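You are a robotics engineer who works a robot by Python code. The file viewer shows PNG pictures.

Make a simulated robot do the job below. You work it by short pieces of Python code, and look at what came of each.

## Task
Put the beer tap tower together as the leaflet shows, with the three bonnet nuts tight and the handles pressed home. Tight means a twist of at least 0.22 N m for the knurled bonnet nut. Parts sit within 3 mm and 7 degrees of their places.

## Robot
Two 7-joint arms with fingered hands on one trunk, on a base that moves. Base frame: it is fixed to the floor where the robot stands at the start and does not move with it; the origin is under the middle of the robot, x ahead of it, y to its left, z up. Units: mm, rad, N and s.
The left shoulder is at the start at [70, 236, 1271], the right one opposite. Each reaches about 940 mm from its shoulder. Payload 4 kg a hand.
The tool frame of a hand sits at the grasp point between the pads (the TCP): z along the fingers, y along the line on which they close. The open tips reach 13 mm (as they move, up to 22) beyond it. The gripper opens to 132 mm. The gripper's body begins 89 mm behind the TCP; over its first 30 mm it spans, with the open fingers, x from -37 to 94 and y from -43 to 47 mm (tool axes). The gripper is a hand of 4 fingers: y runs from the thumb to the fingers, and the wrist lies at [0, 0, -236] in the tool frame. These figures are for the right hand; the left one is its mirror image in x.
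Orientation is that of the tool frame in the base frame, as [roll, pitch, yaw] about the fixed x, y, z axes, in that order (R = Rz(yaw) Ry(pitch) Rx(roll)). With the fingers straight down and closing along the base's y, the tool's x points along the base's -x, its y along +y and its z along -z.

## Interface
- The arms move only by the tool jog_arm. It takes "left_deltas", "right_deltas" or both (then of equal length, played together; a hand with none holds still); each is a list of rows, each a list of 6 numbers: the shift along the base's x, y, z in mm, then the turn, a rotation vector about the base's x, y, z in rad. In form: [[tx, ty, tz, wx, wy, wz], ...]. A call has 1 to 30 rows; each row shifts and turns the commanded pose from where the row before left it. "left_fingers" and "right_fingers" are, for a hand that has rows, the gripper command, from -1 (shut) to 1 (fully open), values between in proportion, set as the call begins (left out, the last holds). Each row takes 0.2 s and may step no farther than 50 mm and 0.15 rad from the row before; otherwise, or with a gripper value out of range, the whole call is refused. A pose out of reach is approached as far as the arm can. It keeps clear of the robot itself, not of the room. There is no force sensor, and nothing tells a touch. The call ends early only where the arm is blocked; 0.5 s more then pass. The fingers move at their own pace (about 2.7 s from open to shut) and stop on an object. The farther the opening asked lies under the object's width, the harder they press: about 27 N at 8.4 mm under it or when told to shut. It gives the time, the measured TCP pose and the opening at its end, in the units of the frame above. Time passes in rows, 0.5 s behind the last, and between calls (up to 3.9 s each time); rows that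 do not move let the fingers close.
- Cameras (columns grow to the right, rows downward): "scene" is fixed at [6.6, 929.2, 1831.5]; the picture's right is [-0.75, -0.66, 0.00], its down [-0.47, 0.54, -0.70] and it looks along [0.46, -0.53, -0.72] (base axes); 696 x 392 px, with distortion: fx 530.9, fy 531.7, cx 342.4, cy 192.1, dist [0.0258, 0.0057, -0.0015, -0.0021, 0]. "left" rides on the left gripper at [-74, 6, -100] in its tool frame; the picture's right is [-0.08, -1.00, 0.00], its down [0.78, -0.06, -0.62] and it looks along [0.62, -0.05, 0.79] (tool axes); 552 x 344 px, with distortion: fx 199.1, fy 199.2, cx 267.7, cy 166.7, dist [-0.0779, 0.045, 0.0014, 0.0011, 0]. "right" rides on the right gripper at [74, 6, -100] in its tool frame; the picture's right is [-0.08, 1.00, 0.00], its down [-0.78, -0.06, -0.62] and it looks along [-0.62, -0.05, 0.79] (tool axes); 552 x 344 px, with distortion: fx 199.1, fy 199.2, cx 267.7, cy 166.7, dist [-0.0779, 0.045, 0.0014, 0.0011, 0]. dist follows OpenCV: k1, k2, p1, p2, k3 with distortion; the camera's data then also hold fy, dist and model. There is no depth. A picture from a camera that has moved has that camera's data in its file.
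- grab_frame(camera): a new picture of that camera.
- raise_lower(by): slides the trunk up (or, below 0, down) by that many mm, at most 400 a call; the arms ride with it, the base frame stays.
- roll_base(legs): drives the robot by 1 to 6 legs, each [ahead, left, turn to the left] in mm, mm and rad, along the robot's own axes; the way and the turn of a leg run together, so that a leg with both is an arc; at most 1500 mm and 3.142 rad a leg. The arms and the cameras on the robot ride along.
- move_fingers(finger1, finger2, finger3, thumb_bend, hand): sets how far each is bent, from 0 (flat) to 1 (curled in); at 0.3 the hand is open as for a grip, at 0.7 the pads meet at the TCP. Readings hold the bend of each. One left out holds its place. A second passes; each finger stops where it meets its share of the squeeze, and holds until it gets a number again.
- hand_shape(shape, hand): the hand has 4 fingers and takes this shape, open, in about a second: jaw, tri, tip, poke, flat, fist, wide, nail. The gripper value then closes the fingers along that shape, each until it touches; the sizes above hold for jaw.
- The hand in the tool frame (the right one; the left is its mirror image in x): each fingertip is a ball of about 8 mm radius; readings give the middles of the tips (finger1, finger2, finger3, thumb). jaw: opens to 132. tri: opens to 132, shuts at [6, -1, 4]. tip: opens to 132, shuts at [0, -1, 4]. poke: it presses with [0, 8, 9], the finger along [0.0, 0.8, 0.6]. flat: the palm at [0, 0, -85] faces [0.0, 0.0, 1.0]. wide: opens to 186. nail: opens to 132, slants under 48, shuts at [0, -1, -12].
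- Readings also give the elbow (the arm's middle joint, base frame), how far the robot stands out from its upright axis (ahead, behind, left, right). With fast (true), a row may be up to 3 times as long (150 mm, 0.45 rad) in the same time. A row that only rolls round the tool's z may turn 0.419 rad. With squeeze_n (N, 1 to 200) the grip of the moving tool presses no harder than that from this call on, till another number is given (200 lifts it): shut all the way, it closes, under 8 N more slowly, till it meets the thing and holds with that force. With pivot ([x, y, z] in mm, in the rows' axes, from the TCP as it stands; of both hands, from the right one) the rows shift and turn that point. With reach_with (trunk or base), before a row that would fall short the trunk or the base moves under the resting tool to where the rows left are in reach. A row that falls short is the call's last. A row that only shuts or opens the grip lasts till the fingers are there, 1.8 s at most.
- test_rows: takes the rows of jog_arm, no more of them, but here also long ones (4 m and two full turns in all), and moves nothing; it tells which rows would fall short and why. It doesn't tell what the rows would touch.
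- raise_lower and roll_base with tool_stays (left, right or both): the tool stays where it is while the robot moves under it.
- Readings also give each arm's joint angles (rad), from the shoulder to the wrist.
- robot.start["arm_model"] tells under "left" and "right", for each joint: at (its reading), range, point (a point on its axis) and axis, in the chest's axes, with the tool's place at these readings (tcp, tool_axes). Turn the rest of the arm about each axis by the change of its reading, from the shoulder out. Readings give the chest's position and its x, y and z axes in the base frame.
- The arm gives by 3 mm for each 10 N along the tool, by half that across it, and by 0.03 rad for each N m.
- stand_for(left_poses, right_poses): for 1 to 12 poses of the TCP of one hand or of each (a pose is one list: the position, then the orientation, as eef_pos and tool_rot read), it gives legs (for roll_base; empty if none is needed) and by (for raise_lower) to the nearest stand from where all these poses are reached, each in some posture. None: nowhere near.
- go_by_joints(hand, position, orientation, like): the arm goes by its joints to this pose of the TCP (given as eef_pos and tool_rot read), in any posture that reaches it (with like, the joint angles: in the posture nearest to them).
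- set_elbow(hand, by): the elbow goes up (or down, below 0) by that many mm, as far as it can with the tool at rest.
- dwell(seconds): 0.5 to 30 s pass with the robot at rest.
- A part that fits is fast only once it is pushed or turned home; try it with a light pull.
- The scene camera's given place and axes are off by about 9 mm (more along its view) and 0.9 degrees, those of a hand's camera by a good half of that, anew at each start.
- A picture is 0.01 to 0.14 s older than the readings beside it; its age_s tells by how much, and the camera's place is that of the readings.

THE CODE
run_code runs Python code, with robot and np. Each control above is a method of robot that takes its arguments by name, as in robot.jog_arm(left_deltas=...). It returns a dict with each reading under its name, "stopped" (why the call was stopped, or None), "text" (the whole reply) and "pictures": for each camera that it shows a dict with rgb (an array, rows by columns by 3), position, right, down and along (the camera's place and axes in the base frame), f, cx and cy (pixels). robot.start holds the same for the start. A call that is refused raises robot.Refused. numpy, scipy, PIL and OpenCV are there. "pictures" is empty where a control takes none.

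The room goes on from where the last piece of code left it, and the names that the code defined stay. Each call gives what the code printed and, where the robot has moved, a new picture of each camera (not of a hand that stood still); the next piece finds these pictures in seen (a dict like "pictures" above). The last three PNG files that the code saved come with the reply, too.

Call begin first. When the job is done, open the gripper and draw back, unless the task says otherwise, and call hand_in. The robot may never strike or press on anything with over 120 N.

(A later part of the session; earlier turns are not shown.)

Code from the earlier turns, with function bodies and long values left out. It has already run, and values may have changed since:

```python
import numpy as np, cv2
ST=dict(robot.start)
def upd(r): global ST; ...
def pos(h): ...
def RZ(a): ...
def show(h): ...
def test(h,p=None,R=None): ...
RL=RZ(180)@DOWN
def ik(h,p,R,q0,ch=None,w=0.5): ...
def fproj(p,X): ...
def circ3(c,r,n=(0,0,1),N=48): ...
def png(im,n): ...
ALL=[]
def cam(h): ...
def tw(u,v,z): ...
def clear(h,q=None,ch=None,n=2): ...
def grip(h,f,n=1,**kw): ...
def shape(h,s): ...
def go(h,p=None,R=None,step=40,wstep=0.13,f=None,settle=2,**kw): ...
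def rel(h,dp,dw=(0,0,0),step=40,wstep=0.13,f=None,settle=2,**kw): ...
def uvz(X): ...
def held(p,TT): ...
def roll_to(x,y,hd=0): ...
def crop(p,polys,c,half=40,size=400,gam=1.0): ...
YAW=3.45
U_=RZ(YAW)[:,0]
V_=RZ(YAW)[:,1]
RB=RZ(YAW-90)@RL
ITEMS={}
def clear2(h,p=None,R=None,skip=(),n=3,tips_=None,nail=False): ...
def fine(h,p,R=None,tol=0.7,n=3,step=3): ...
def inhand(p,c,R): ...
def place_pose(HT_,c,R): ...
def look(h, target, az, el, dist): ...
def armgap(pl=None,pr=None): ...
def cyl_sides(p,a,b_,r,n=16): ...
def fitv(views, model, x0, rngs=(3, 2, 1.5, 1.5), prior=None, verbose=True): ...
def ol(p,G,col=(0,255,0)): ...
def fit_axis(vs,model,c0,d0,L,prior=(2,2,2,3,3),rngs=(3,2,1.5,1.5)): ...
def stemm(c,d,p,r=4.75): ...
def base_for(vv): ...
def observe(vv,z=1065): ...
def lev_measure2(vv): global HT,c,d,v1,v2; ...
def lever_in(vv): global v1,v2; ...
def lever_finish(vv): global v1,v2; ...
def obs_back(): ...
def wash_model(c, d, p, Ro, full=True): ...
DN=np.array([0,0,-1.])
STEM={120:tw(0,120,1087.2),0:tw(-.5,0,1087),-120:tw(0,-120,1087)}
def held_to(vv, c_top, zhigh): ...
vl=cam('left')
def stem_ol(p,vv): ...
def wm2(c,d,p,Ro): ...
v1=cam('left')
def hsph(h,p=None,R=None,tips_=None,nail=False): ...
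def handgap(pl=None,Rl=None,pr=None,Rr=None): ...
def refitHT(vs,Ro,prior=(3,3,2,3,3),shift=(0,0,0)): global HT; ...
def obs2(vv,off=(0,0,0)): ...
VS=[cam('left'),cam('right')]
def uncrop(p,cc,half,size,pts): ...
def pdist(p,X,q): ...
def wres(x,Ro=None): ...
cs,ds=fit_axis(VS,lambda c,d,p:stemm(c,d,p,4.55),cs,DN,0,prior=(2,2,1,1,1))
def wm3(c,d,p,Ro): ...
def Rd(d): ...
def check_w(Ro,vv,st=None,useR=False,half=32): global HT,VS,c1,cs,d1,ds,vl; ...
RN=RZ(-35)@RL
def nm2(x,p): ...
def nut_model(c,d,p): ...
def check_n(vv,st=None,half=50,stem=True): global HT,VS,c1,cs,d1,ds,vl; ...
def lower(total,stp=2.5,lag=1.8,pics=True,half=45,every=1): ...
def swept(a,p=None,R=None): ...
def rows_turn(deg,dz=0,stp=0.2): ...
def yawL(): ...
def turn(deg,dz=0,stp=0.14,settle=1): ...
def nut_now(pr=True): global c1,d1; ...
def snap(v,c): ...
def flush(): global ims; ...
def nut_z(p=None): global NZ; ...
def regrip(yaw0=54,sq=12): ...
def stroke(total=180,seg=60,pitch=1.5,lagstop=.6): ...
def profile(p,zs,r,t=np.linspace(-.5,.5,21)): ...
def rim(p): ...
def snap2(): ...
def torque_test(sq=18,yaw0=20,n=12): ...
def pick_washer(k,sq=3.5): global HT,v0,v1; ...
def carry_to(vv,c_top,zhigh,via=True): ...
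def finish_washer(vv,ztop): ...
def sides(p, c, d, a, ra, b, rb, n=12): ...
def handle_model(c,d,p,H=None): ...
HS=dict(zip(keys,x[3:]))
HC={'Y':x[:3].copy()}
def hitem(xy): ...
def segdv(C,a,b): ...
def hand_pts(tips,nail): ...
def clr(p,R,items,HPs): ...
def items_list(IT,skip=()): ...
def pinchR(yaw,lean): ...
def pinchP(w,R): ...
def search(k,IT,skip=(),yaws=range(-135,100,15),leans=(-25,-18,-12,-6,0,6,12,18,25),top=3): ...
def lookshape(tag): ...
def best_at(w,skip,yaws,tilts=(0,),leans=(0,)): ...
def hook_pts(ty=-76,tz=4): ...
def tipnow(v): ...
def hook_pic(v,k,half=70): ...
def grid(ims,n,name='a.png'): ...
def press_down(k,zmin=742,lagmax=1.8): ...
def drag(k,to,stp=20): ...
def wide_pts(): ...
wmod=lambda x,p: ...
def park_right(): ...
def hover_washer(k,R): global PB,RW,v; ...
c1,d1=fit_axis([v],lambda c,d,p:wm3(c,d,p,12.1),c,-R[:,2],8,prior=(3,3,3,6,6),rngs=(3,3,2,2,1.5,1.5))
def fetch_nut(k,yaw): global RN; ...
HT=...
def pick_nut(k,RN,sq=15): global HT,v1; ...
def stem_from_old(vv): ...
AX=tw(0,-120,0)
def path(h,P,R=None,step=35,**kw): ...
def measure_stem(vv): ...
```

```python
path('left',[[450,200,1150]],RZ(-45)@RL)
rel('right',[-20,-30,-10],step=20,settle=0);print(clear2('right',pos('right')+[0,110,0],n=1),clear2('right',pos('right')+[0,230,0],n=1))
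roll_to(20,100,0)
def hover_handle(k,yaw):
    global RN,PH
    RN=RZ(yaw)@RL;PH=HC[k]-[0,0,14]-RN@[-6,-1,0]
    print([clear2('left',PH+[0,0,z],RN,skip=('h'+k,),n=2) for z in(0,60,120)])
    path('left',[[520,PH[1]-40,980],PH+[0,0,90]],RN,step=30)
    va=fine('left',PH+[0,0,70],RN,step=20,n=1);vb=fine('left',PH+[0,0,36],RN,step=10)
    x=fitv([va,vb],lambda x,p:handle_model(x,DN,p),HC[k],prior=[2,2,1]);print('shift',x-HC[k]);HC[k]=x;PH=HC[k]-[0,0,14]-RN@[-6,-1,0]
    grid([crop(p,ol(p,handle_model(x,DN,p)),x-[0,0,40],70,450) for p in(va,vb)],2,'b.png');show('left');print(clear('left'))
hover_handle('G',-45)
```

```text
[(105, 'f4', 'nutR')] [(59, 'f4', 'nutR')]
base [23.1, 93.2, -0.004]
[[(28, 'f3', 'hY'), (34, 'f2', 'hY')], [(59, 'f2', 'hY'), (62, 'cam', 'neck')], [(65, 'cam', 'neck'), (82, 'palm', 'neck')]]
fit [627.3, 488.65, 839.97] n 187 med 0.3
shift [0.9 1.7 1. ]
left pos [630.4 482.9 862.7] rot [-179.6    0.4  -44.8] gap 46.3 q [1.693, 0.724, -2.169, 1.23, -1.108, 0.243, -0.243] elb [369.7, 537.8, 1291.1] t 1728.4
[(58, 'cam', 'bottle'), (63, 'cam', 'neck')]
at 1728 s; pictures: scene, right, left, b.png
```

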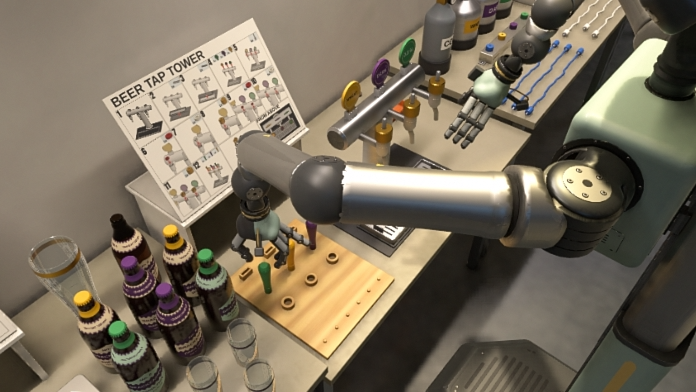

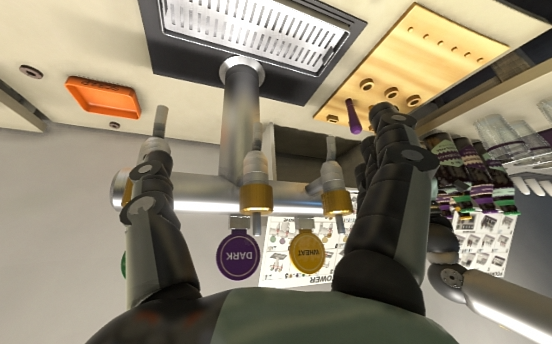

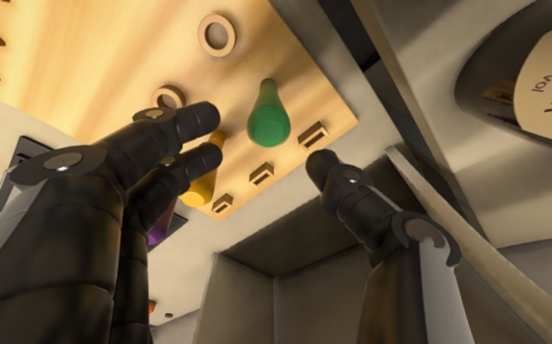

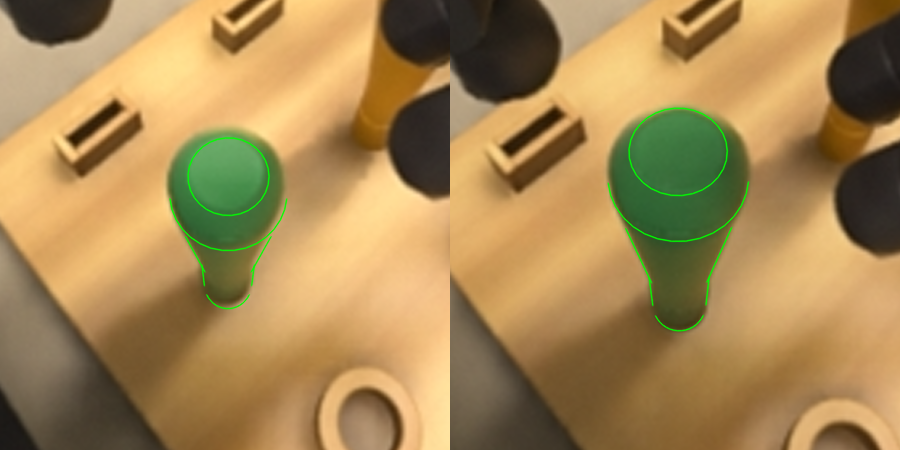

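```python
def hm_left(c,d,p):
    G=handle_model(c,d,p)
    return G
def pick_handle(k,sq=15):
    global HT,v1
    v0=fine('left',PH,RN,step=8,tol=.8)
    grip('left',-0.48,2,squeeze_n=6);grip('left',-1,3,squeeze_n=6);upd(robot.dwell(seconds=1));print(ST['left_fingertips'])
    va=cam('left')
    grip('left',-1,3,squeeze_n=sq);upd(robot.dwell(seconds=1.5));show('left');print(ST['left_fingertips'])
    vv=cam('left');HT=inhand(vv,HC[k],np.eye(3))
    rel('left',[0,0,24],step=3);v1=cam('left');show('left');print(ST['left_fingertips'])
    c,R=held(v1,HT);c1,d1=fit_axis([v1],handle_model,c,-R[:,2],104,prior=(3,3,2,4,4),rngs=(4,3,2,1.5,1.5))
    HT=inhand(v1,c1,Rd(d1));print('HT',HT[0])
    grid([crop(p,ol(p,handle_model(c1,d1,p)) if p is v1 else [],held(p,HT)[0]-[0,0,40],70,340) for p in(v0,va,vv,v1)],4)
pick_handle('G')
```

```text
[[-22.6, 11.7, 5.3], [0.4, 18.9, 4.9], [22.9, 89.9, -2.5], [0.3, -20.7, 3.8]]
left pos [630.4 483.8 826.4] rot [-179.9    0.   -44.9] gap 19.3 q [1.614, 0.702, -2.168, 1.168, -1.047, 0.241, -0.26] elb [374.7, 533.9, 1270.2] t 1737.8
[[-22.5, 10.7, 5.0], [0.4, 18.9, 4.9], [23.4, 77.2, 2.6], [0.2, -21.6, 3.4]]
left pos [630.9 483.1 851.8] rot [-179.9    0.   -44.9] gap 19.5 q [1.662, 0.724, -2.155, 1.21, -1.093, 0.239, -0.257] elb [369.5, 537.4, 1282.3] t 1739.9
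[[-22.5, 10.7, 5.0], [0.4, 18.9, 4.9], [23.4, 77.2, 2.6], [0.2, -21.6, 3.4]]
fit [-0.85, 0.52, -0.4, 0.07, 1.06] n 93 med 0.14
end [ 83.2 467.7 760. ] tilt u,v [0.1 1.1]
HT [ -6.2  -0.4 -12.8]
at 1740 s; pictures: scene, left, a.png
```

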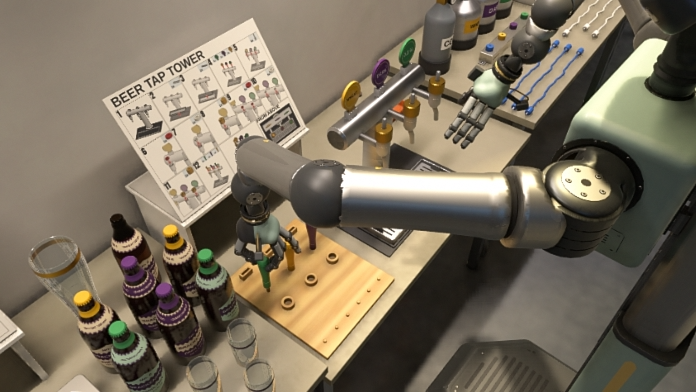

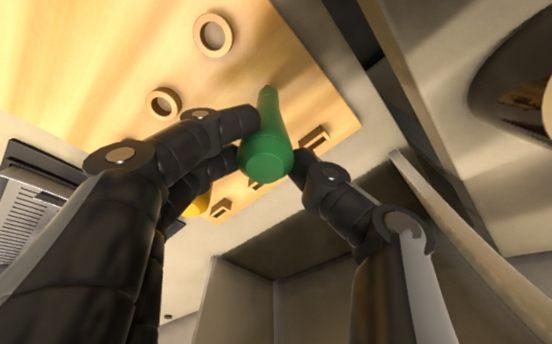

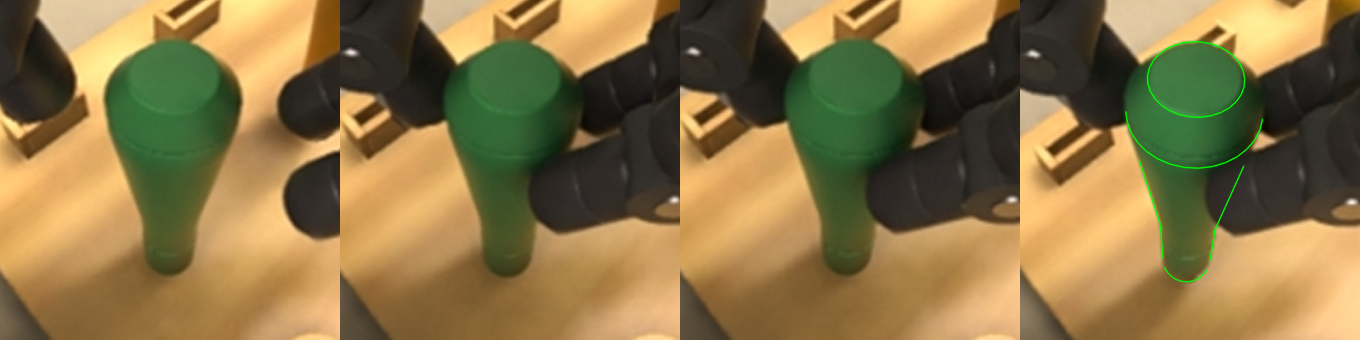

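```python
ITEMS.pop('hG')
path('left',[PH+[0,0,125],[540,420,1000],[460,380,1100]],RN,step=25)
path('left',[[450,380,1130]],RB,step=25)
upd(robot.raise_lower(by=90));print(pos('left'),pos('right'),ST['trunk travel'] if 'trunk travel' in ST else [k for k in ST if 'trunk' in k])
roll_to(20,-133,0)
obs2(-120,(0,-10,0));show('right')
def handle_pose(c_bottom):
    Rh=HT[1].T;yaw0=np.degrees(np.arctan2(*(Rh@[1,0,0])[[1,0]]))
    return place_pose(HT,np.array(c_bottom)+[0,0,104],RZ(YAW-90-yaw0))
p,R=handle_pose(tw(0,-120,1135));print(p);test('left',p,R)
```

```text
[ 450.4  377.3 1218.6] [ 457.4  -18.3 1136.9] ['trunk travel left (down, up)']
base [20.4, -132.7, 0.0]
pred gap (293, 'f3', 'f3') [(96, 'f3', 'nutR')]
(296, 'f3', 'f3')
right pos [ 474. -216. 1057.] rot [ 180.    28.2 -152.2] gap 131.8 q [1.77, 0.66, -1.869, 2.379, -1.147, -0.475, 1.162] elb [378.7, -556.9, 1409.2] t 1752.3
[ 578.2 -108.  1226.3]
every row is in reach
left fingertips at the last pose, as now bent (base frame): [[566.0, -88.0, 1221.0], [560.0, -111.0, 1221.0], [502.0, -138.0, 1224.0], [599.0, -109.0, 1223.0]]
at 1752 s; pictures: scene, right, left
```

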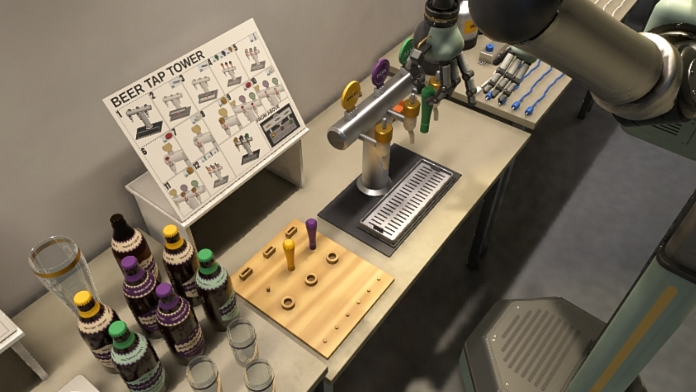

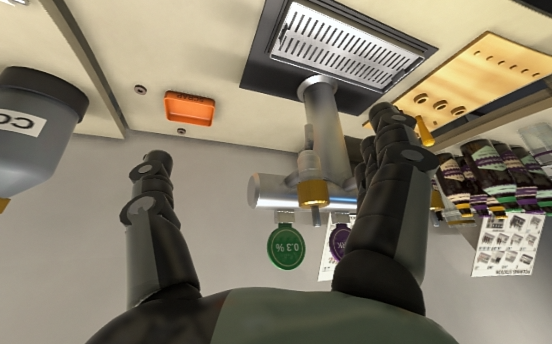

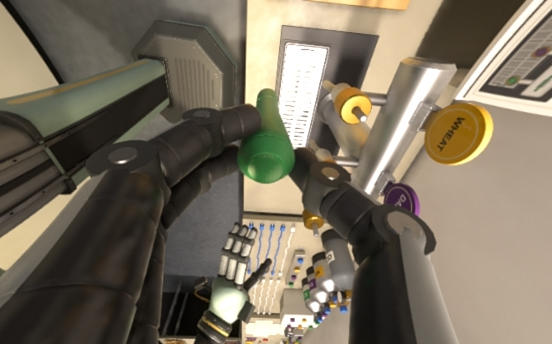

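```python
pf,Rf=handle_pose(tw(0,-120,1062));ph,_=handle_pose(tw(0,-120,1135));o=[]
for az in(5,15,25):
    for el in(10,18,26):
        for dist in(190,210,230):
            pr,Rr=look('right',tw(0,-120,1070),YAW+az,el,dist)
            g=min(handgap(pf,Rf,pr,Rr)[0],handgap(ph,Rf,pr,Rr)[0]);c=clear2('right',pr,Rr,n=1)[0][0]
            q,e=ik('right',pr,Rr,np.array(ST['right_joint angles']));print(az,el,dist,np.round(pr),g,c,round(e,1),np.round(q[3:6],2))
```

```text
5 10 190 [ 521. -110. 1074.] -4 46 0.0 [ 2.1 -1.2 -0.6]
5 10 210 [ 502. -112. 1078.] 14 60 0.0 [ 2.2 -1.2 -0.6]
5 10 230 [ 482. -114. 1081.] 32 77 0.0 [ 2.2 -1.2 -0.5]
5 18 190 [ 523. -110. 1082.] -16 47 0.0 [ 2.1 -1.1 -0.4]
5 18 210 [ 504. -112. 1089.] 1 62 0.0 [ 2.1 -1.1 -0.4]
5 18 230 [ 485. -114. 1095.] 19 78 0.0 [ 2.2 -1.1 -0.3]
5 26 190 [ 525. -110. 1090.] -24 47 0.0 [ 2.  -1.1 -0.2]
5 26 210 [ 507. -111. 1099.] -8 63 0.0 [ 2.1 -1.1 -0.2]
5 26 230 [ 489. -113. 1108.] 10 80 0.0 [ 2.1 -1.1 -0.1]
15 10 190 [ 524. -120. 1074.] -11 58 0.0 [ 2.2 -1.1 -0.7]
15 10 210 [ 505. -125. 1078.] 8 72 0.0 [ 2.3 -1.1 -0.7]
15 10 230 [ 486. -131. 1081.] 27 86 0.0 [ 2.3 -1.1 -0.7]
15 18 190 [ 525. -120. 1082.] -25 59 0.0 [ 2.1 -1.1 -0.5]
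15 18 210 [ 507. -125. 1089.] -6 74 0.0 [ 2.2 -1.1 -0.4]
15 18 230 [ 488. -130. 1095.] 13 88 0.0 [ 2.3 -1.1 -0.4]
15 26 190 [ 527. -119. 1090.] -34 58 0.0 [ 2.  -1.1 -0.2]
15 26 210 [ 510. -124. 1099.] -15 75 0.0 [ 2.1 -1.1 -0.2]
15 26 230 [ 492. -128. 1108.] 4 90 0.0 [ 2.2 -1.1 -0.2]
25 10 190 [ 528. -129. 1074.] -12 61 0.0 [ 2.2 -1.  -0.7]
25 10 210 [ 510. -138. 1078.] 7 72 0.0 [ 2.3 -1.  -0.7]
25 10 230 [ 492. -146. 1081.] 26 86 0.0 [ 2.4 -1.1 -0.8]
25 18 190 [ 529. -129. 1082.] -26 62 0.0 [ 2.1 -1.  -0.5]
25 18 210 [ 512. -137. 1089.] -7 74 0.0 [ 2.2 -1.  -0.5]
25 18 230 [ 494. -145. 1095.] 13 88 0.0 [ 2.3 -1.1 -0.5]
25 26 190 [ 531. -127. 1090.] -36 63 0.0 [ 2.1 -1.  -0.2]
25 26 210 [ 515. -135. 1099.] -17 75 0.0 [ 2.1 -1.1 -0.2]
25 26 230 [ 498. -143. 1108.] 3 90 0.0 [ 2.2 -1.1 -0.2]
at 1752 s; pictures: none, as the robot has not moved
```

```python
show('left');show('right')
def obs3(vv):
    pr,Rr=look('right',tw(0,vv,1070),YAW+5,10,232);print('pred',handgap(pr=pr,Rr=Rr),clear2('right',pr,Rr,n=1))
    go('right',pr,Rr,step=20);print(armgap())
obs3(-120)
ph,Rf=handle_pose(np.r_[STEM[-120][:2],1135])
path('left',[[520,20,ph[2]],ph],Rf,step=25)
go('left',ph-[0,0,37],Rf,step=10);print(armgap())
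def check_h(vv,stem=True,half=30):
    global c1,d1,cs,VS,vl,HT,hb
    VS=[cam(h) for h in('left','right')];vl=VS[0];c,R=held(vl,HT)
    def md(c,d,p):
        G=handle_model(c,d,p)
        if p['h']=='left': return G
        k=lambda s:HS['rm']+(HS['rb']-HS['rm'])*(s-HS['zm'])/(HS['zb']-HS['zm'])
        return [G[2]]+G[5:]+sides(p,c,d,48,k(48),68,k(68))
    c1,d1=fit_axis(VS,md,c,-R[:,2],104,prior=(3,3,3,3,3),rngs=(3,3,2,1.5,1.5));HT=inhand(vl,c1,Rd(d1));hb=c1+d1*104
    s0=STEM[vv].copy();s0[2]=1087;foot=tw(0,vv,1032);cs=s0
    def ms(x,p):
        c=s0+[x[0],x[1],0];d=(foot-c)/np.linalg.norm(foot-c);G=cyl_sides(p,c+d*2,c+d*23,4.8,20)
        if p['h']=='left':
            cw=fproj(p,hb)[0];rw=8.6*199/np.linalg.norm(hb-p['position'])+2
            G=[('line',g,lambda p_,X:(np.linalg.norm(fproj(p_,X)-cw,axis=1)>rw).astype(float)) for g in G]
        return G
    x=[0,0]
    if stem: x=fitv(VS,ms,[0,0],prior=[2,2]);cs=s0+[x[0],x[1],0]
    print('stem',uvz(cs),'foot - stem',np.round([(hb-cs)@a for a in(U_,V_,[0,0,1])],1))
    grid([crop(p,ol(p,md(c1,d1,p))+ol(p,ms(x,p),(0,255,255)),hb,half,480) for p in VS]+[crop(p,[],hb,half,480) for p in VS],2)
check_h(-120)
```

```text
left pos [ 446.   154.1 1220.1] rot [179.7   0.2 -86.2] gap 19.0 q [2.566, 0.887, -2.244, 2.155, -1.393, 0.564, -0.394] elb [232.9, 356.8, 1547.8] t 1752.3
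right pos [ 474. -216. 1057.] rot [ 180.    28.2 -152.2] gap 131.8 q [1.77, 0.66, -1.869, 2.379, -1.147, -0.475, 1.162] elb [378.7, -556.9, 1409.2] t 1752.3
pred (198, 'f3', 'f3') [(79, 'f3', 'nutM')]
(199, 'f3', 'f3')
(42, 'f3', 'palm')
fit [0.68, -4.63, -5.3, -0.56, 0.98] n 128 med 0.4
end [  -0.  -121.8 1092. ] tilt u,v [-0.5  0.9]
fit [1.79, -1.65] n 49 med 0.14
stem [   1.8 -121.  1087. ] foot - stem [-1.9 -0.8  5. ]
at 1760 s; pictures: scene, right, left, a.png
```

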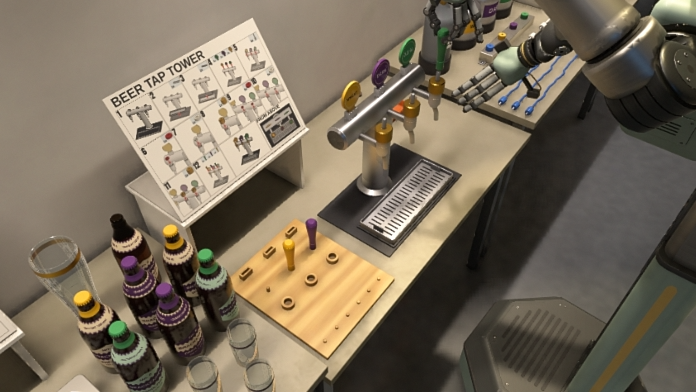

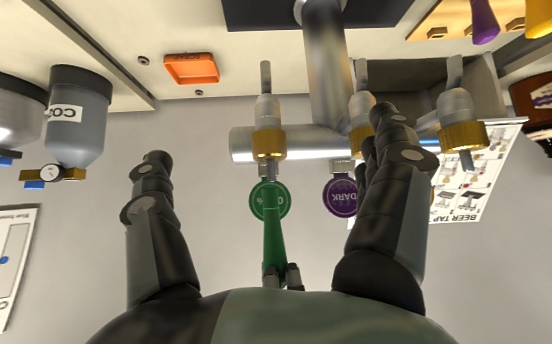

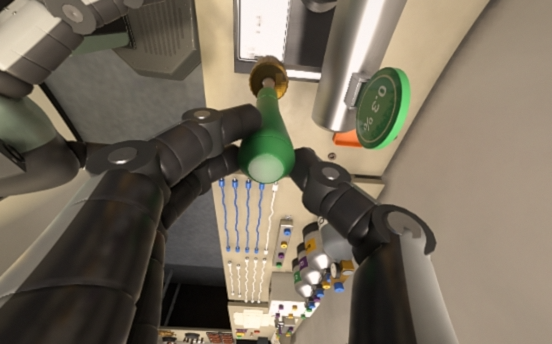

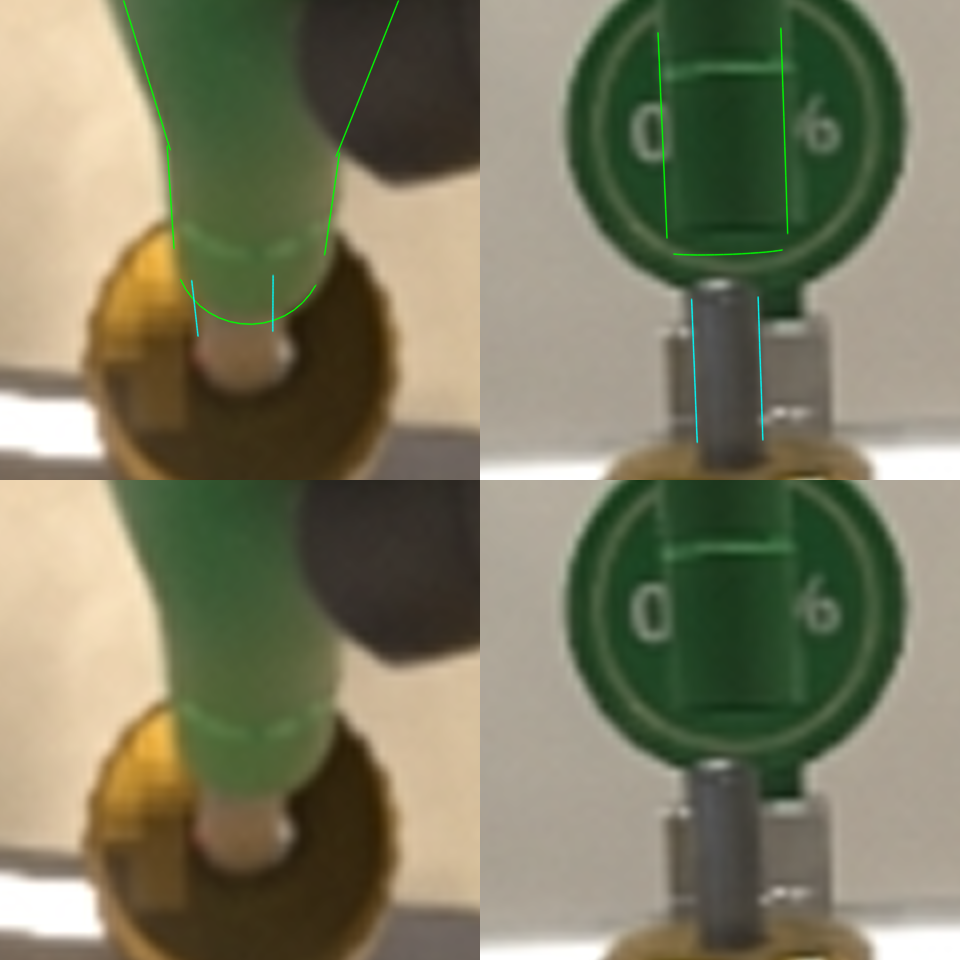

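```python
rel('left',U_*1.0+V_*2.2,step=2,settle=1)
def obs3(vv,az=32,dist=240):
    pr,Rr=look('right',tw(0,vv,1070),YAW+az,12,dist);pf,Rf_=handle_pose(tw(0,vv,1062))
    g=min(handgap(pr=pr,Rr=Rr)[0],handgap(pf,Rf_,pr,Rr)[0]);print('pred',g,clear2('right',pr,Rr,n=1))
    if g>18: go('right',pr,Rr,step=15)
    print(armgap())
obs3(-120)
# undo the bad in-hand fit: start again from the picture of the left camera alone
v=cam('left');c,R=held(v,HT);c=c+V_*2.5+[0,0,3.5]
c1,d1=fit_axis([v],handle_model,c,DN,104,prior=(3,3,3,3,3),rngs=(4,3,2,1.5,1.5));HT=inhand(v,c1,Rd(d1));print(HT[0])
check_h(-120)
```

```text
pred 37 [(95, 'f3', 'nutR')]
(43, 'f3', 'palm')
fit [1.18, 0.3, -0.27, -1.27, -0.09] n 85 med 0.22
end [   0.  -118.5 1095.4] tilt u,v [-1.3 -0. ]
[ -4.3  -2.  -10.7]
fit [0.06, -0.13, -0.15, 0.21, -0.42] n 143 med 0.17
end [   0.4 -119.4 1095.2] tilt u,v [-1.1 -0.4]
fit [-0.74, -1.2] n 45 med 0.1
stem [  -0.7 -120.4 1087. ] foot - stem [1.1 0.9 8.2]
at 1763 s; pictures: scene, right, a.png
```

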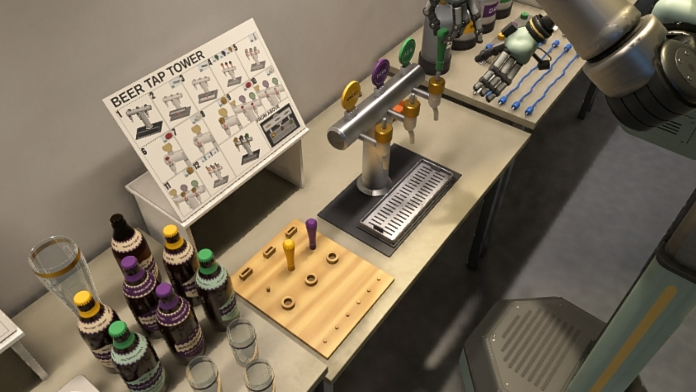

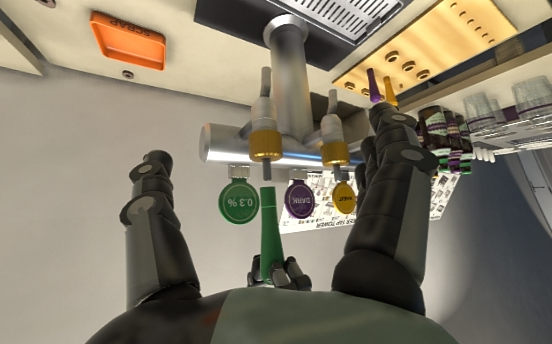

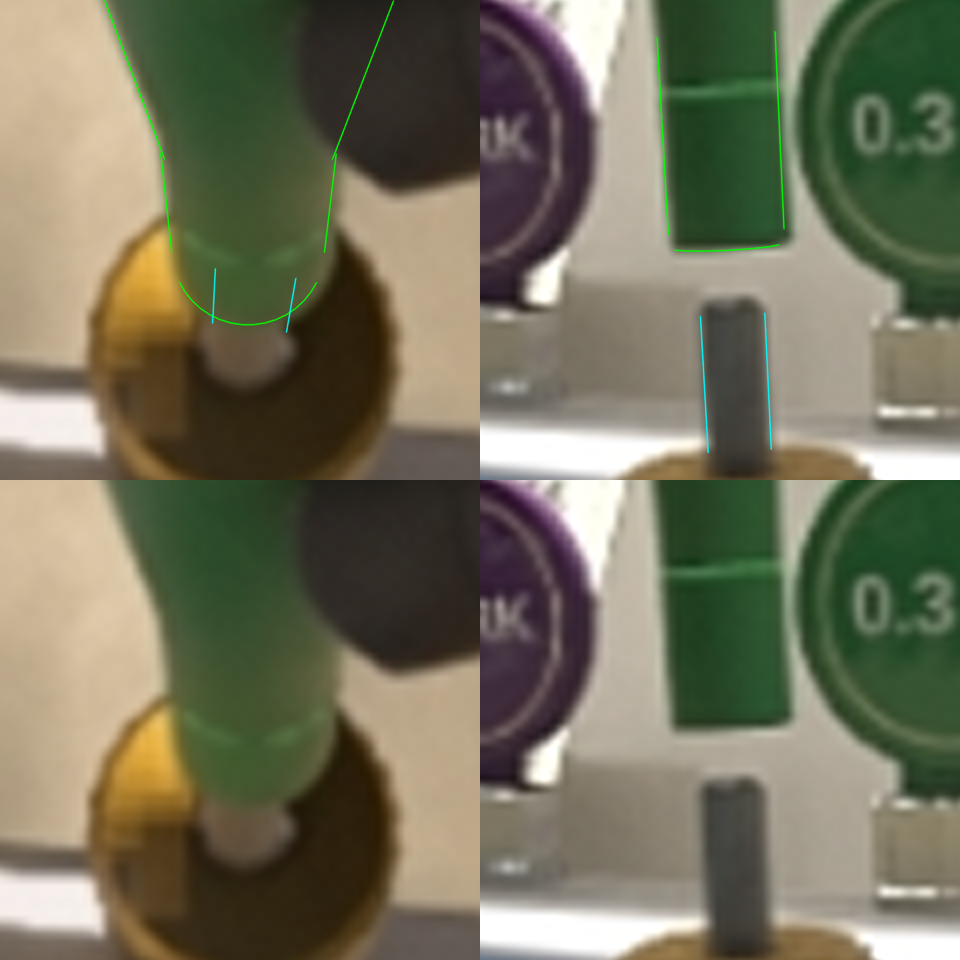

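```python
rel('left',U_*.4+V_*.6+[0,0,-3.5],step=2,settle=1)
def lower_h(total,vv,stp=2.5,lag=3,half=30):
    ims=[];v=cam('left');z0=v['tp'][2];d=0;log=[]
    while d<total-1e-6:
        s=min(stp,total-d);rel('left',[0,0,-s],step=1.25,settle=1);d+=s;v=cam('left');c,R=held(v,HT);l=v['tp'][2]-(z0-d)
        log.append((round(float(c[2]-104),1),round(float(l),1)))
        ims.append([crop(v,[],tw(0,vv,1100),45,340),crop(cam('right'),[],tw(0,vv,1080),half,340)])
        if l>lag or ST['stopped']: break
    print(log,uvz(c),ST['left_fingertips'],armgap());ims=ims[-4:];grid([x[0] for x in ims]+[x[1] for x in ims],len(ims));return l
lower_h(10,-120)
```

```text
[(1088.8, 0.9), (1087.9, 2.5), (1084.4, 1.5), (1080.8, 0.3)] [   2.5 -119.7 1184.8] [[-22.7, 10.1, 5.3], [0.2, 18.1, 4.8], [23.4, 77.2, 2.6], [0.2, -21.6, 3.4]] (40, 'f3', 'palm')
at 1767 s; pictures: scene, left, a.png
```

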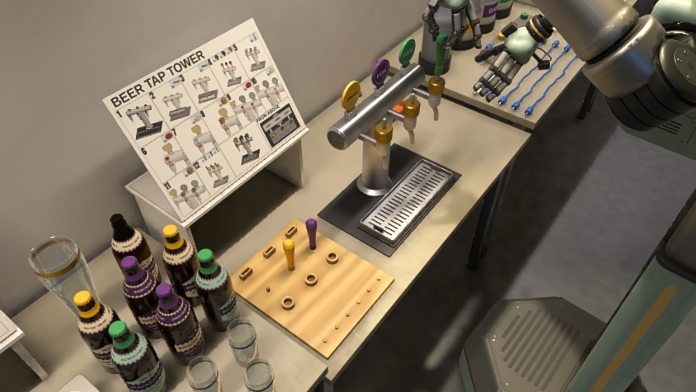

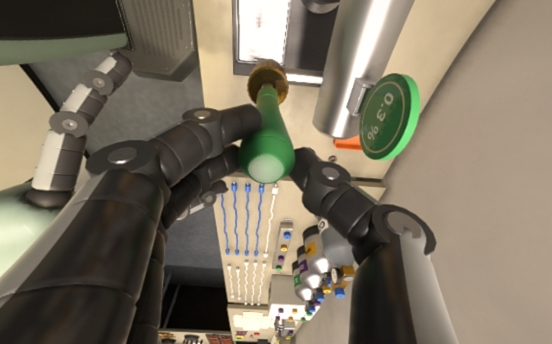

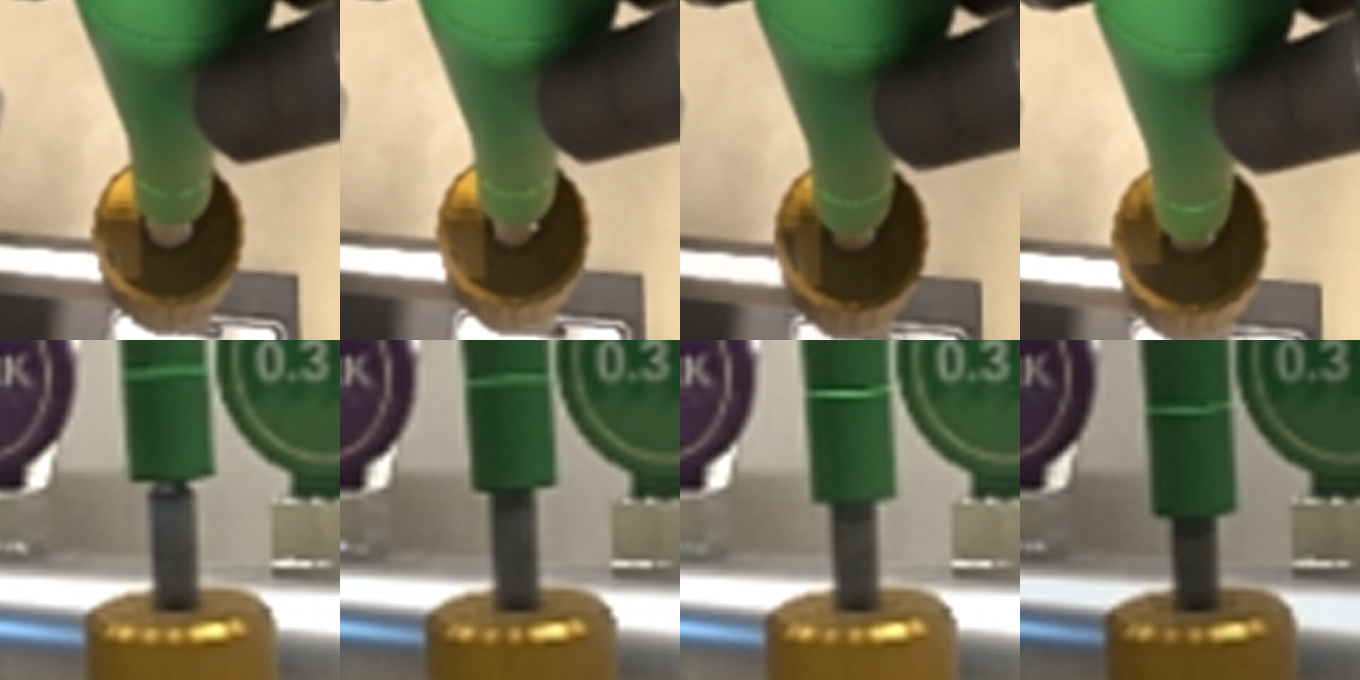

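```python
def foot_gap(p,vv):
    global AX
    AX=tw(0,vv,0)
    zs=np.arange(1061.5,1092,.1);P=profile(p,zs,8.6,np.linspace(-.45,.45,15));sat=P.max(1)-P.min(1);g=np.gradient(np.linalg.norm(P-P[-5],axis=1));i=np.argmin(g[5:-5])+5
    lo,hi=max(i-15,0),i+16;w=np.clip(-g[lo:hi],0,None)**2;zf=(zs[lo:hi]*w).sum()/w.sum()
    return round(float(zf),2),round(float(zf-rim(p)[0]-29.8),2)
def push(total,vv,stp=2.5,lag=4):
    ims=[];v=cam('left');z0=v['tp'][2];d=0
    while d<total-1e-6:
        s=min(stp,total-d);rel('left',[0,0,-s],step=1.25,settle=1);d+=s;v=cam('left');l=v['tp'][2]-(z0-d);p=cam('right')
        print('tcp',uvz(v['tp']),'lag %.1f'%l,'foot z, over nut',foot_gap(p,vv),np.round(ST['left_fingertips'][3],1))
        ims.append([crop(v,[],tw(0,vv,1130),70,340),crop(p,[],tw(0,vv,1072),28,340)])
        if l>lag or ST['stopped']: break
    print(armgap());ims=ims[-4:];grid([x[0] for x in ims]+[x[1] for x in ims],len(ims));return l
print(foot_gap(cam('right'),-120))
rel('left',-U_*1.0,step=1,settle=0)
push(22.5,-120)
```

```text
(1081.83, 21.32)
tcp [  -2.2 -124.2 1171.8] lag -0.4 foot z, over nut (1079.46, 18.88) [  0.2 -21.6   3.4]
tcp [  -1.3 -122.9 1170.3] lag 0.6 foot z, over nut (1077.28, 16.62) [  0.2 -21.6   3.4]
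tcp [  -1.  -122.8 1167.6] lag 0.4 foot z, over nut (1075.26, 14.67) [  0.2 -21.6   3.4]
tcp [  -0.6 -122.7 1165.9] lag 1.2 foot z, over nut (1072.96, 12.43) [  0.2 -21.6   3.4]
tcp [  -0.4 -124.  1162.9] lag 0.7 foot z, over nut (1091.05, 30.49) [  0.2 -21.6   3.4]
tcp [  -1.2 -123.2 1161.6] lag 1.9 foot z, over nut (1090.45, 29.93) [  0.2 -21.6   3.4]
tcp [  -0.7 -123.8 1158. ] lag 0.8 foot z, over nut (1087.75, 27.13) [  0.2 -21.6   3.4]
tcp [  -1.  -123.6 1157.6] lag 2.9 foot z, over nut (1088.08, 27.35) [  0.5 -20.2   3.2]
tcp [  -0.5 -123.6 1157.1] lag 4.9 foot z, over nut (1087.91, 27.57) [  0.5 -20.2   3.2]
(38, 'f3', 'palm')
at 1776 s; pictures: scene, left, a.png
```

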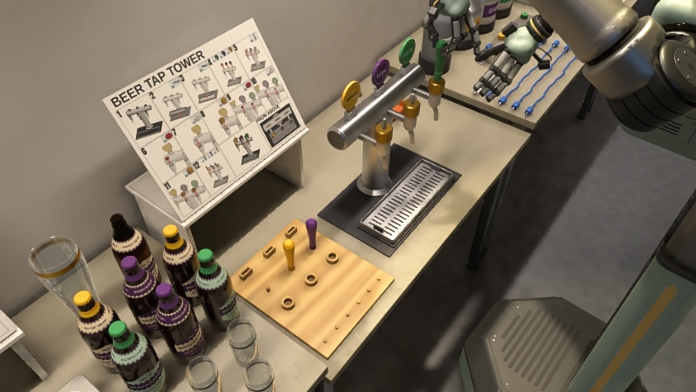

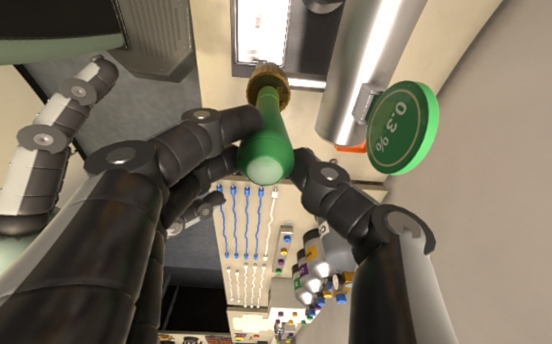

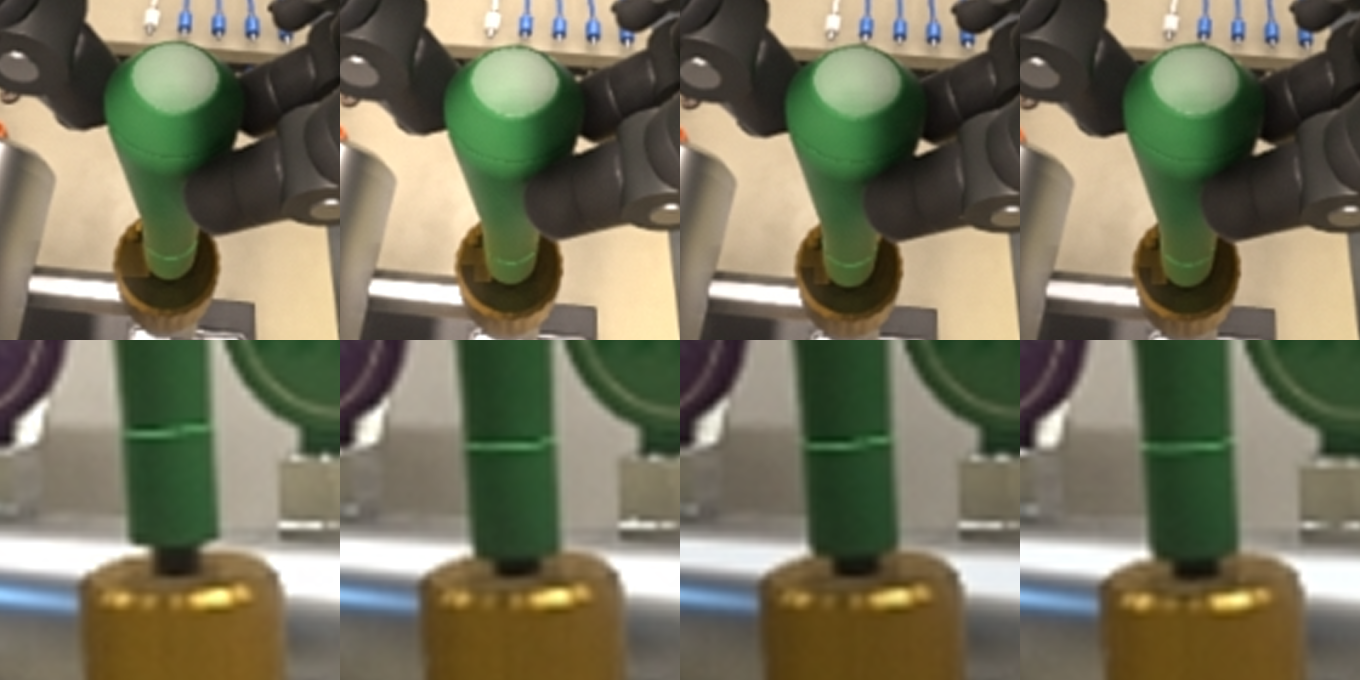

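```python
def ring_h(p,vv):
    global AX
    AX=tw(0,vv,0);zs=np.arange(1076,1104,.1);P=profile(p,zs,8.6,np.linspace(-.6,.6,21)).sum(1);P=P-np.median(P);i=np.argmax(P[15:-15])+15;w=np.clip(P[i-15:i+16],0,None)**2
    z=(zs[i-15:i+16]*w).sum()/w.sum();return round(float(z),2),round(float(z-rim(p)[0]-29.8),2)
foot_gap=ring_h
print([ring_h(q,-120) for q in [q for q in ALL if q['h']=='right'][-4:]])
grip('left',-1,3,squeeze_n=27);upd(robot.dwell(seconds=1));print(ST['left_fingertips'])
push(10,-120,stp=2.5,lag=11)
```

```text
[(1089.76, 29.24), (1087.16, 26.54), (1087.52, 26.78), (1087.24, 26.91)]
[[-22.7, 10.1, 5.3], [-0.1, 17.7, 4.1], [23.0, 77.0, 2.8], [0.1, -18.7, 2.8]]
tcp [  -2.4 -123.7 1156.7] lag 2.4 foot z, over nut (1087.18, 26.67) [  0.1 -18.7   2.8]
tcp [  -0.5 -123.5 1156.7] lag 4.9 foot z, over nut (1087.24, 26.76) [  0.1 -18.7   2.8]
tcp [  -0. -124. 1156.] lag 6.7 foot z, over nut (1086.94, 26.72) [ -0.4 -19.6   2. ]
tcp [  -1.  -124.  1156.5] lag 9.7 foot z, over nut (1086.73, 26.6) [ -0.4 -19.6   2. ]
(40, 'f3', 'palm')
at 1780 s; pictures: scene, a.png
```

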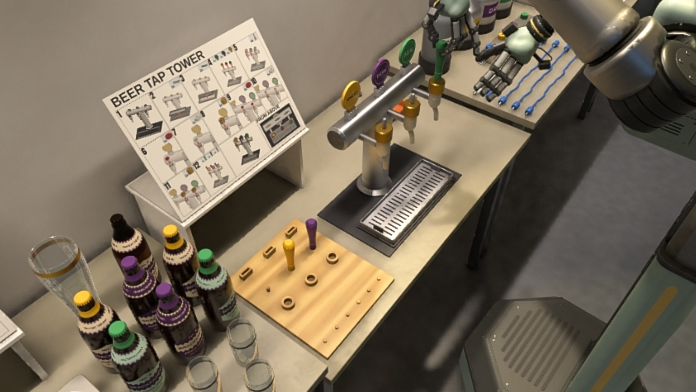

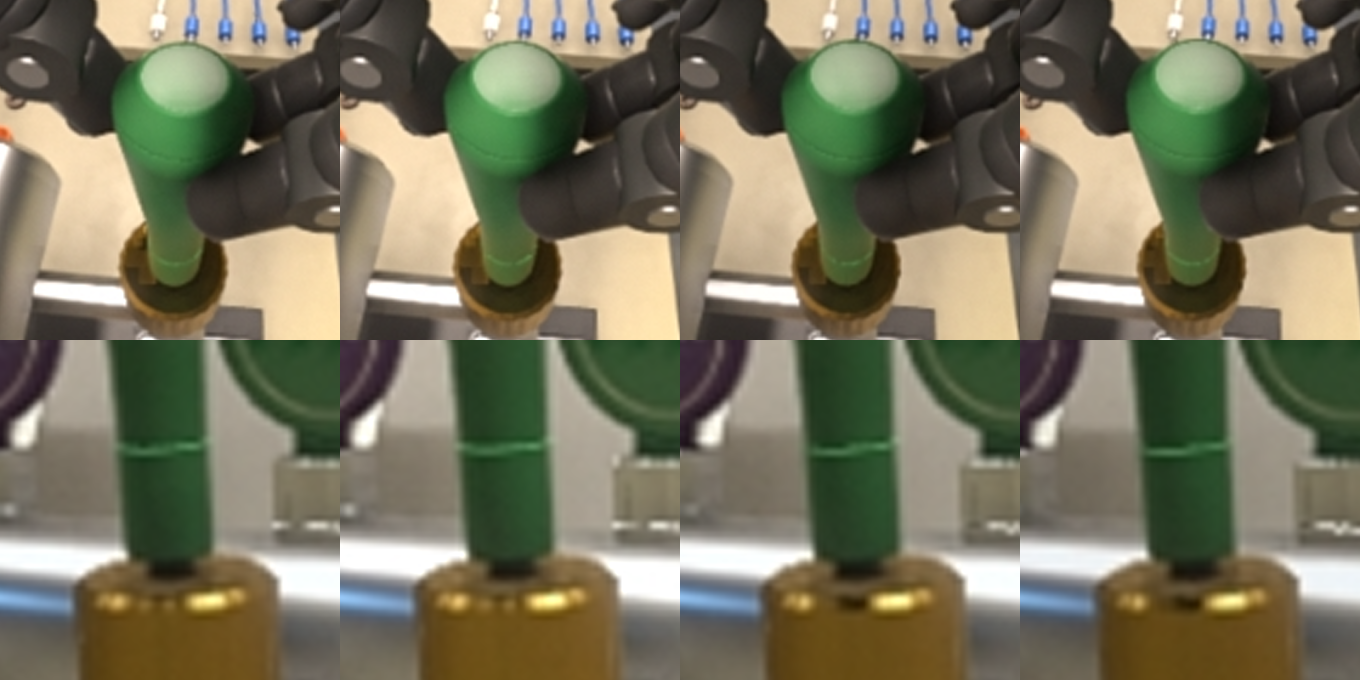

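```python
def pull_test(vv,back):
    z0=cam('left')['tp'][2];rel('left',[0,0,back-2],step=2.5,settle=1)
    for i in range(4):
        rel('left',[0,0,1.2],step=1.2,settle=1);v=cam('left');p=cam('right');print('pull %.1f'%(1.2*(i+1)-2),'tcp z %.1f'%v['tp'][2],ring_h(p,vv))
    png(crop(p,[],tw(0,vv,1072),28,400),'a.png')
pull_test(-120,14.5)
```

```text
pull -0.8 tcp z 1158.1 (1087.64, 27.19)
pull 0.4 tcp z 1157.8 (1087.62, 27.16)
pull 1.6 tcp z 1157.9 (1087.67, 27.22)
pull 2.8 tcp z 1158.0 (1087.66, 27.08)
at 1784 s; pictures: scene, a.png
```

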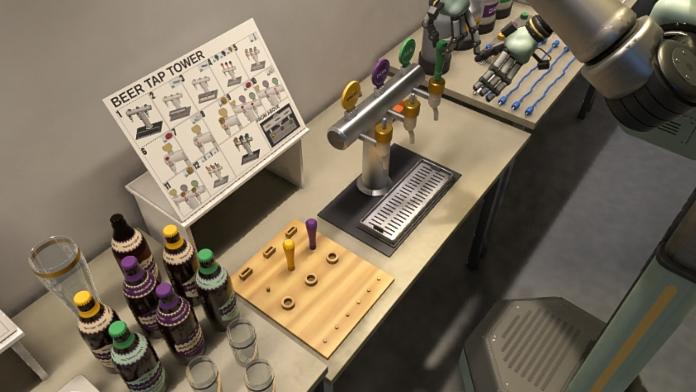

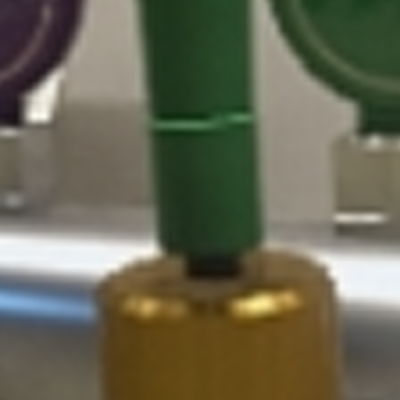

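```python
rel('left',[0,0,1.3],step=1.3,settle=1);print(cam('left')['tp'][2],ring_h(cam('right'),-120))
rel('left',[0,0,-7],step=2,settle=1);print(cam('left')['tp'][2],ring_h(cam('right'),-120))
rel('left',[0,0,3.5],step=2,settle=1)
def release_handle(vv):
    grip('left',-0.3,3);p=cam('right');print('released',ring_h(p,vv),ST['left_fingertips'])
    rel('left',[0,0,60],step=12,settle=2);v=cam('left');p=cam('right')
    def md(c,d,p):
        G=handle_model(c,d,p)
        return G if p['h']=='left' else [G[2]]+G[3:]
    c,d=fit_axis([v,p],md,tw(0,vv,1169.5),DN,104,prior=(4,4,3,4,4),rngs=(4,3,2,1.5,1.5));print('top',uvz(c),ring_h(p,vv))
    grid([crop(q,ol(q,md(c,d,q)),tw(0,vv,1115),70,480) for q in(v,p)],2)
    ITEMS['H%d'%vv]=[(tw(0,vv,1065),tw(0,vv,1130),11),(tw(0,vv,1130),tw(0,vv,1157),15)]
release_handle(-120)
```

```text
1162.1308073618925 (1092.63, 32.05)
1156.6950906920736 (1087.49, 26.99)
released (1087.44, 26.9) [[-23.2, 30.8, 5.6], [0.0, 31.3, 4.8], [22.6, 99.2, -9.8], [-0.1, -33.6, 4.0]]
fit [0.13, -0.9, -0.14, -0.17, 0.59] n 158 med 0.26
end [  -0.2 -119.8 1065.4] tilt u,v [-0.1  0.6]
top [   0.1 -120.9 1169.4] (1087.45, 26.96)
at 1791 s; pictures: scene, left, a.png
```

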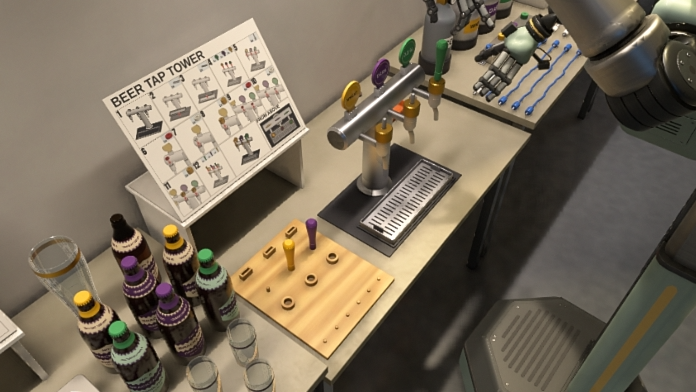

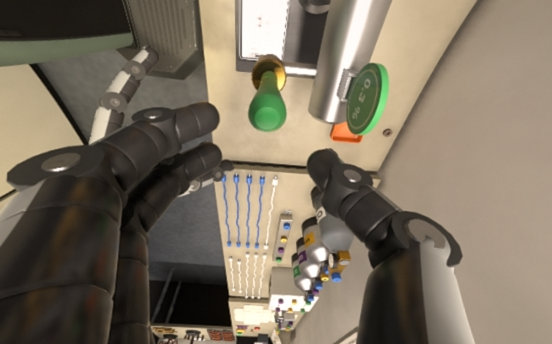

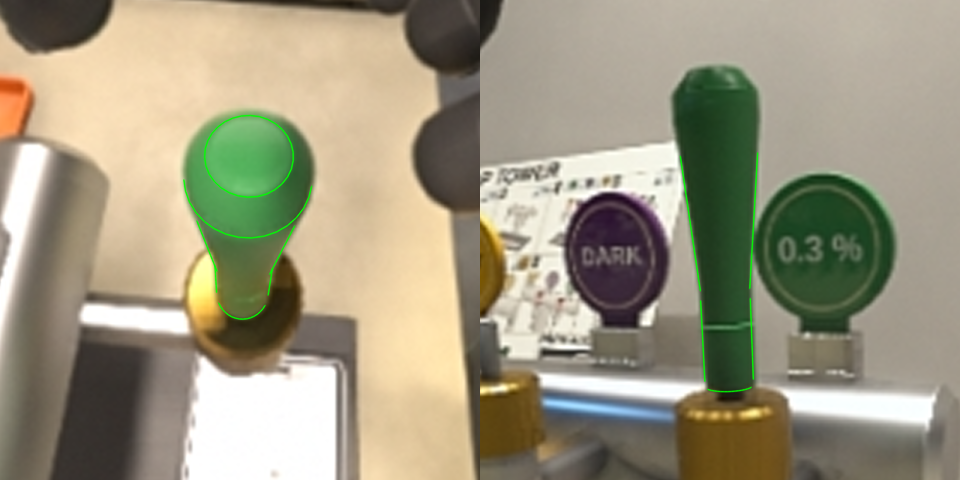

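```python
zs_=[]
v=fine('left',pos('left')-[0,0,60],step=10,n=1)
grip('left',-0.48,2,squeeze_n=6);grip('left',-1,3,squeeze_n=6);upd(robot.dwell(seconds=1));grip('left',-1,3,squeeze_n=27);upd(robot.dwell(seconds=1));print(ST['left_fingertips'])
def firm_press(vv,depth=11):
    def rd(tag):
        v=cam('left');print(tag,'tcp z %.1f'%v['tp'][2],ring_h(cam('right'),vv))
    rd('start');rel('left',[0,0,-depth],step=2,settle=3);rd('pressed')
    rel('left',[0,0,depth],step=2.5,settle=2);rd('eased')
    rel('left',[0,0,1.7],step=1,settle=2);rd('pull 1.7 mm')
    rel('left',[0,0,-1.7-depth],step=2,settle=3);rd('pressed')
    rel('left',[0,0,depth-1.5],step=2.5,settle=2);rd('eased')
firm_press(-120)
release_handle(-120)
```

```text
[[-22.8, 9.3, 5.2], [-0.5, 19.2, 4.3], [23.4, 78.0, 4.5], [-0.4, -20.4, 3.3]]
start tcp z 1162.5 (1087.58, 27.08)
pressed tcp z 1160.4 (1086.53, 26.67)
eased tcp z 1162.8 (1087.38, 27.05)
pull 1.7 mm tcp z 1163.1 (1087.32, 26.93)
pressed tcp z 1160.9 (1086.77, 26.95)
eased tcp z 1163.4 (1086.86, 27.1)
released (1086.74, 26.87) [[-23.1, 30.8, 5.3], [-0.8, 31.0, 5.1], [22.9, 101.2, -12.1], [0.5, -33.6, 3.1]]
fit [0.68, -1.02, -0.91, -0.17, 0.79] n 156 med 0.26
end [   0.4 -119.6 1064.6] tilt u,v [-0.1  0.8]
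top [   0.6 -121.1 1168.6] (1086.72, 26.89)
at 1811 s; pictures: scene, left, a.png
```

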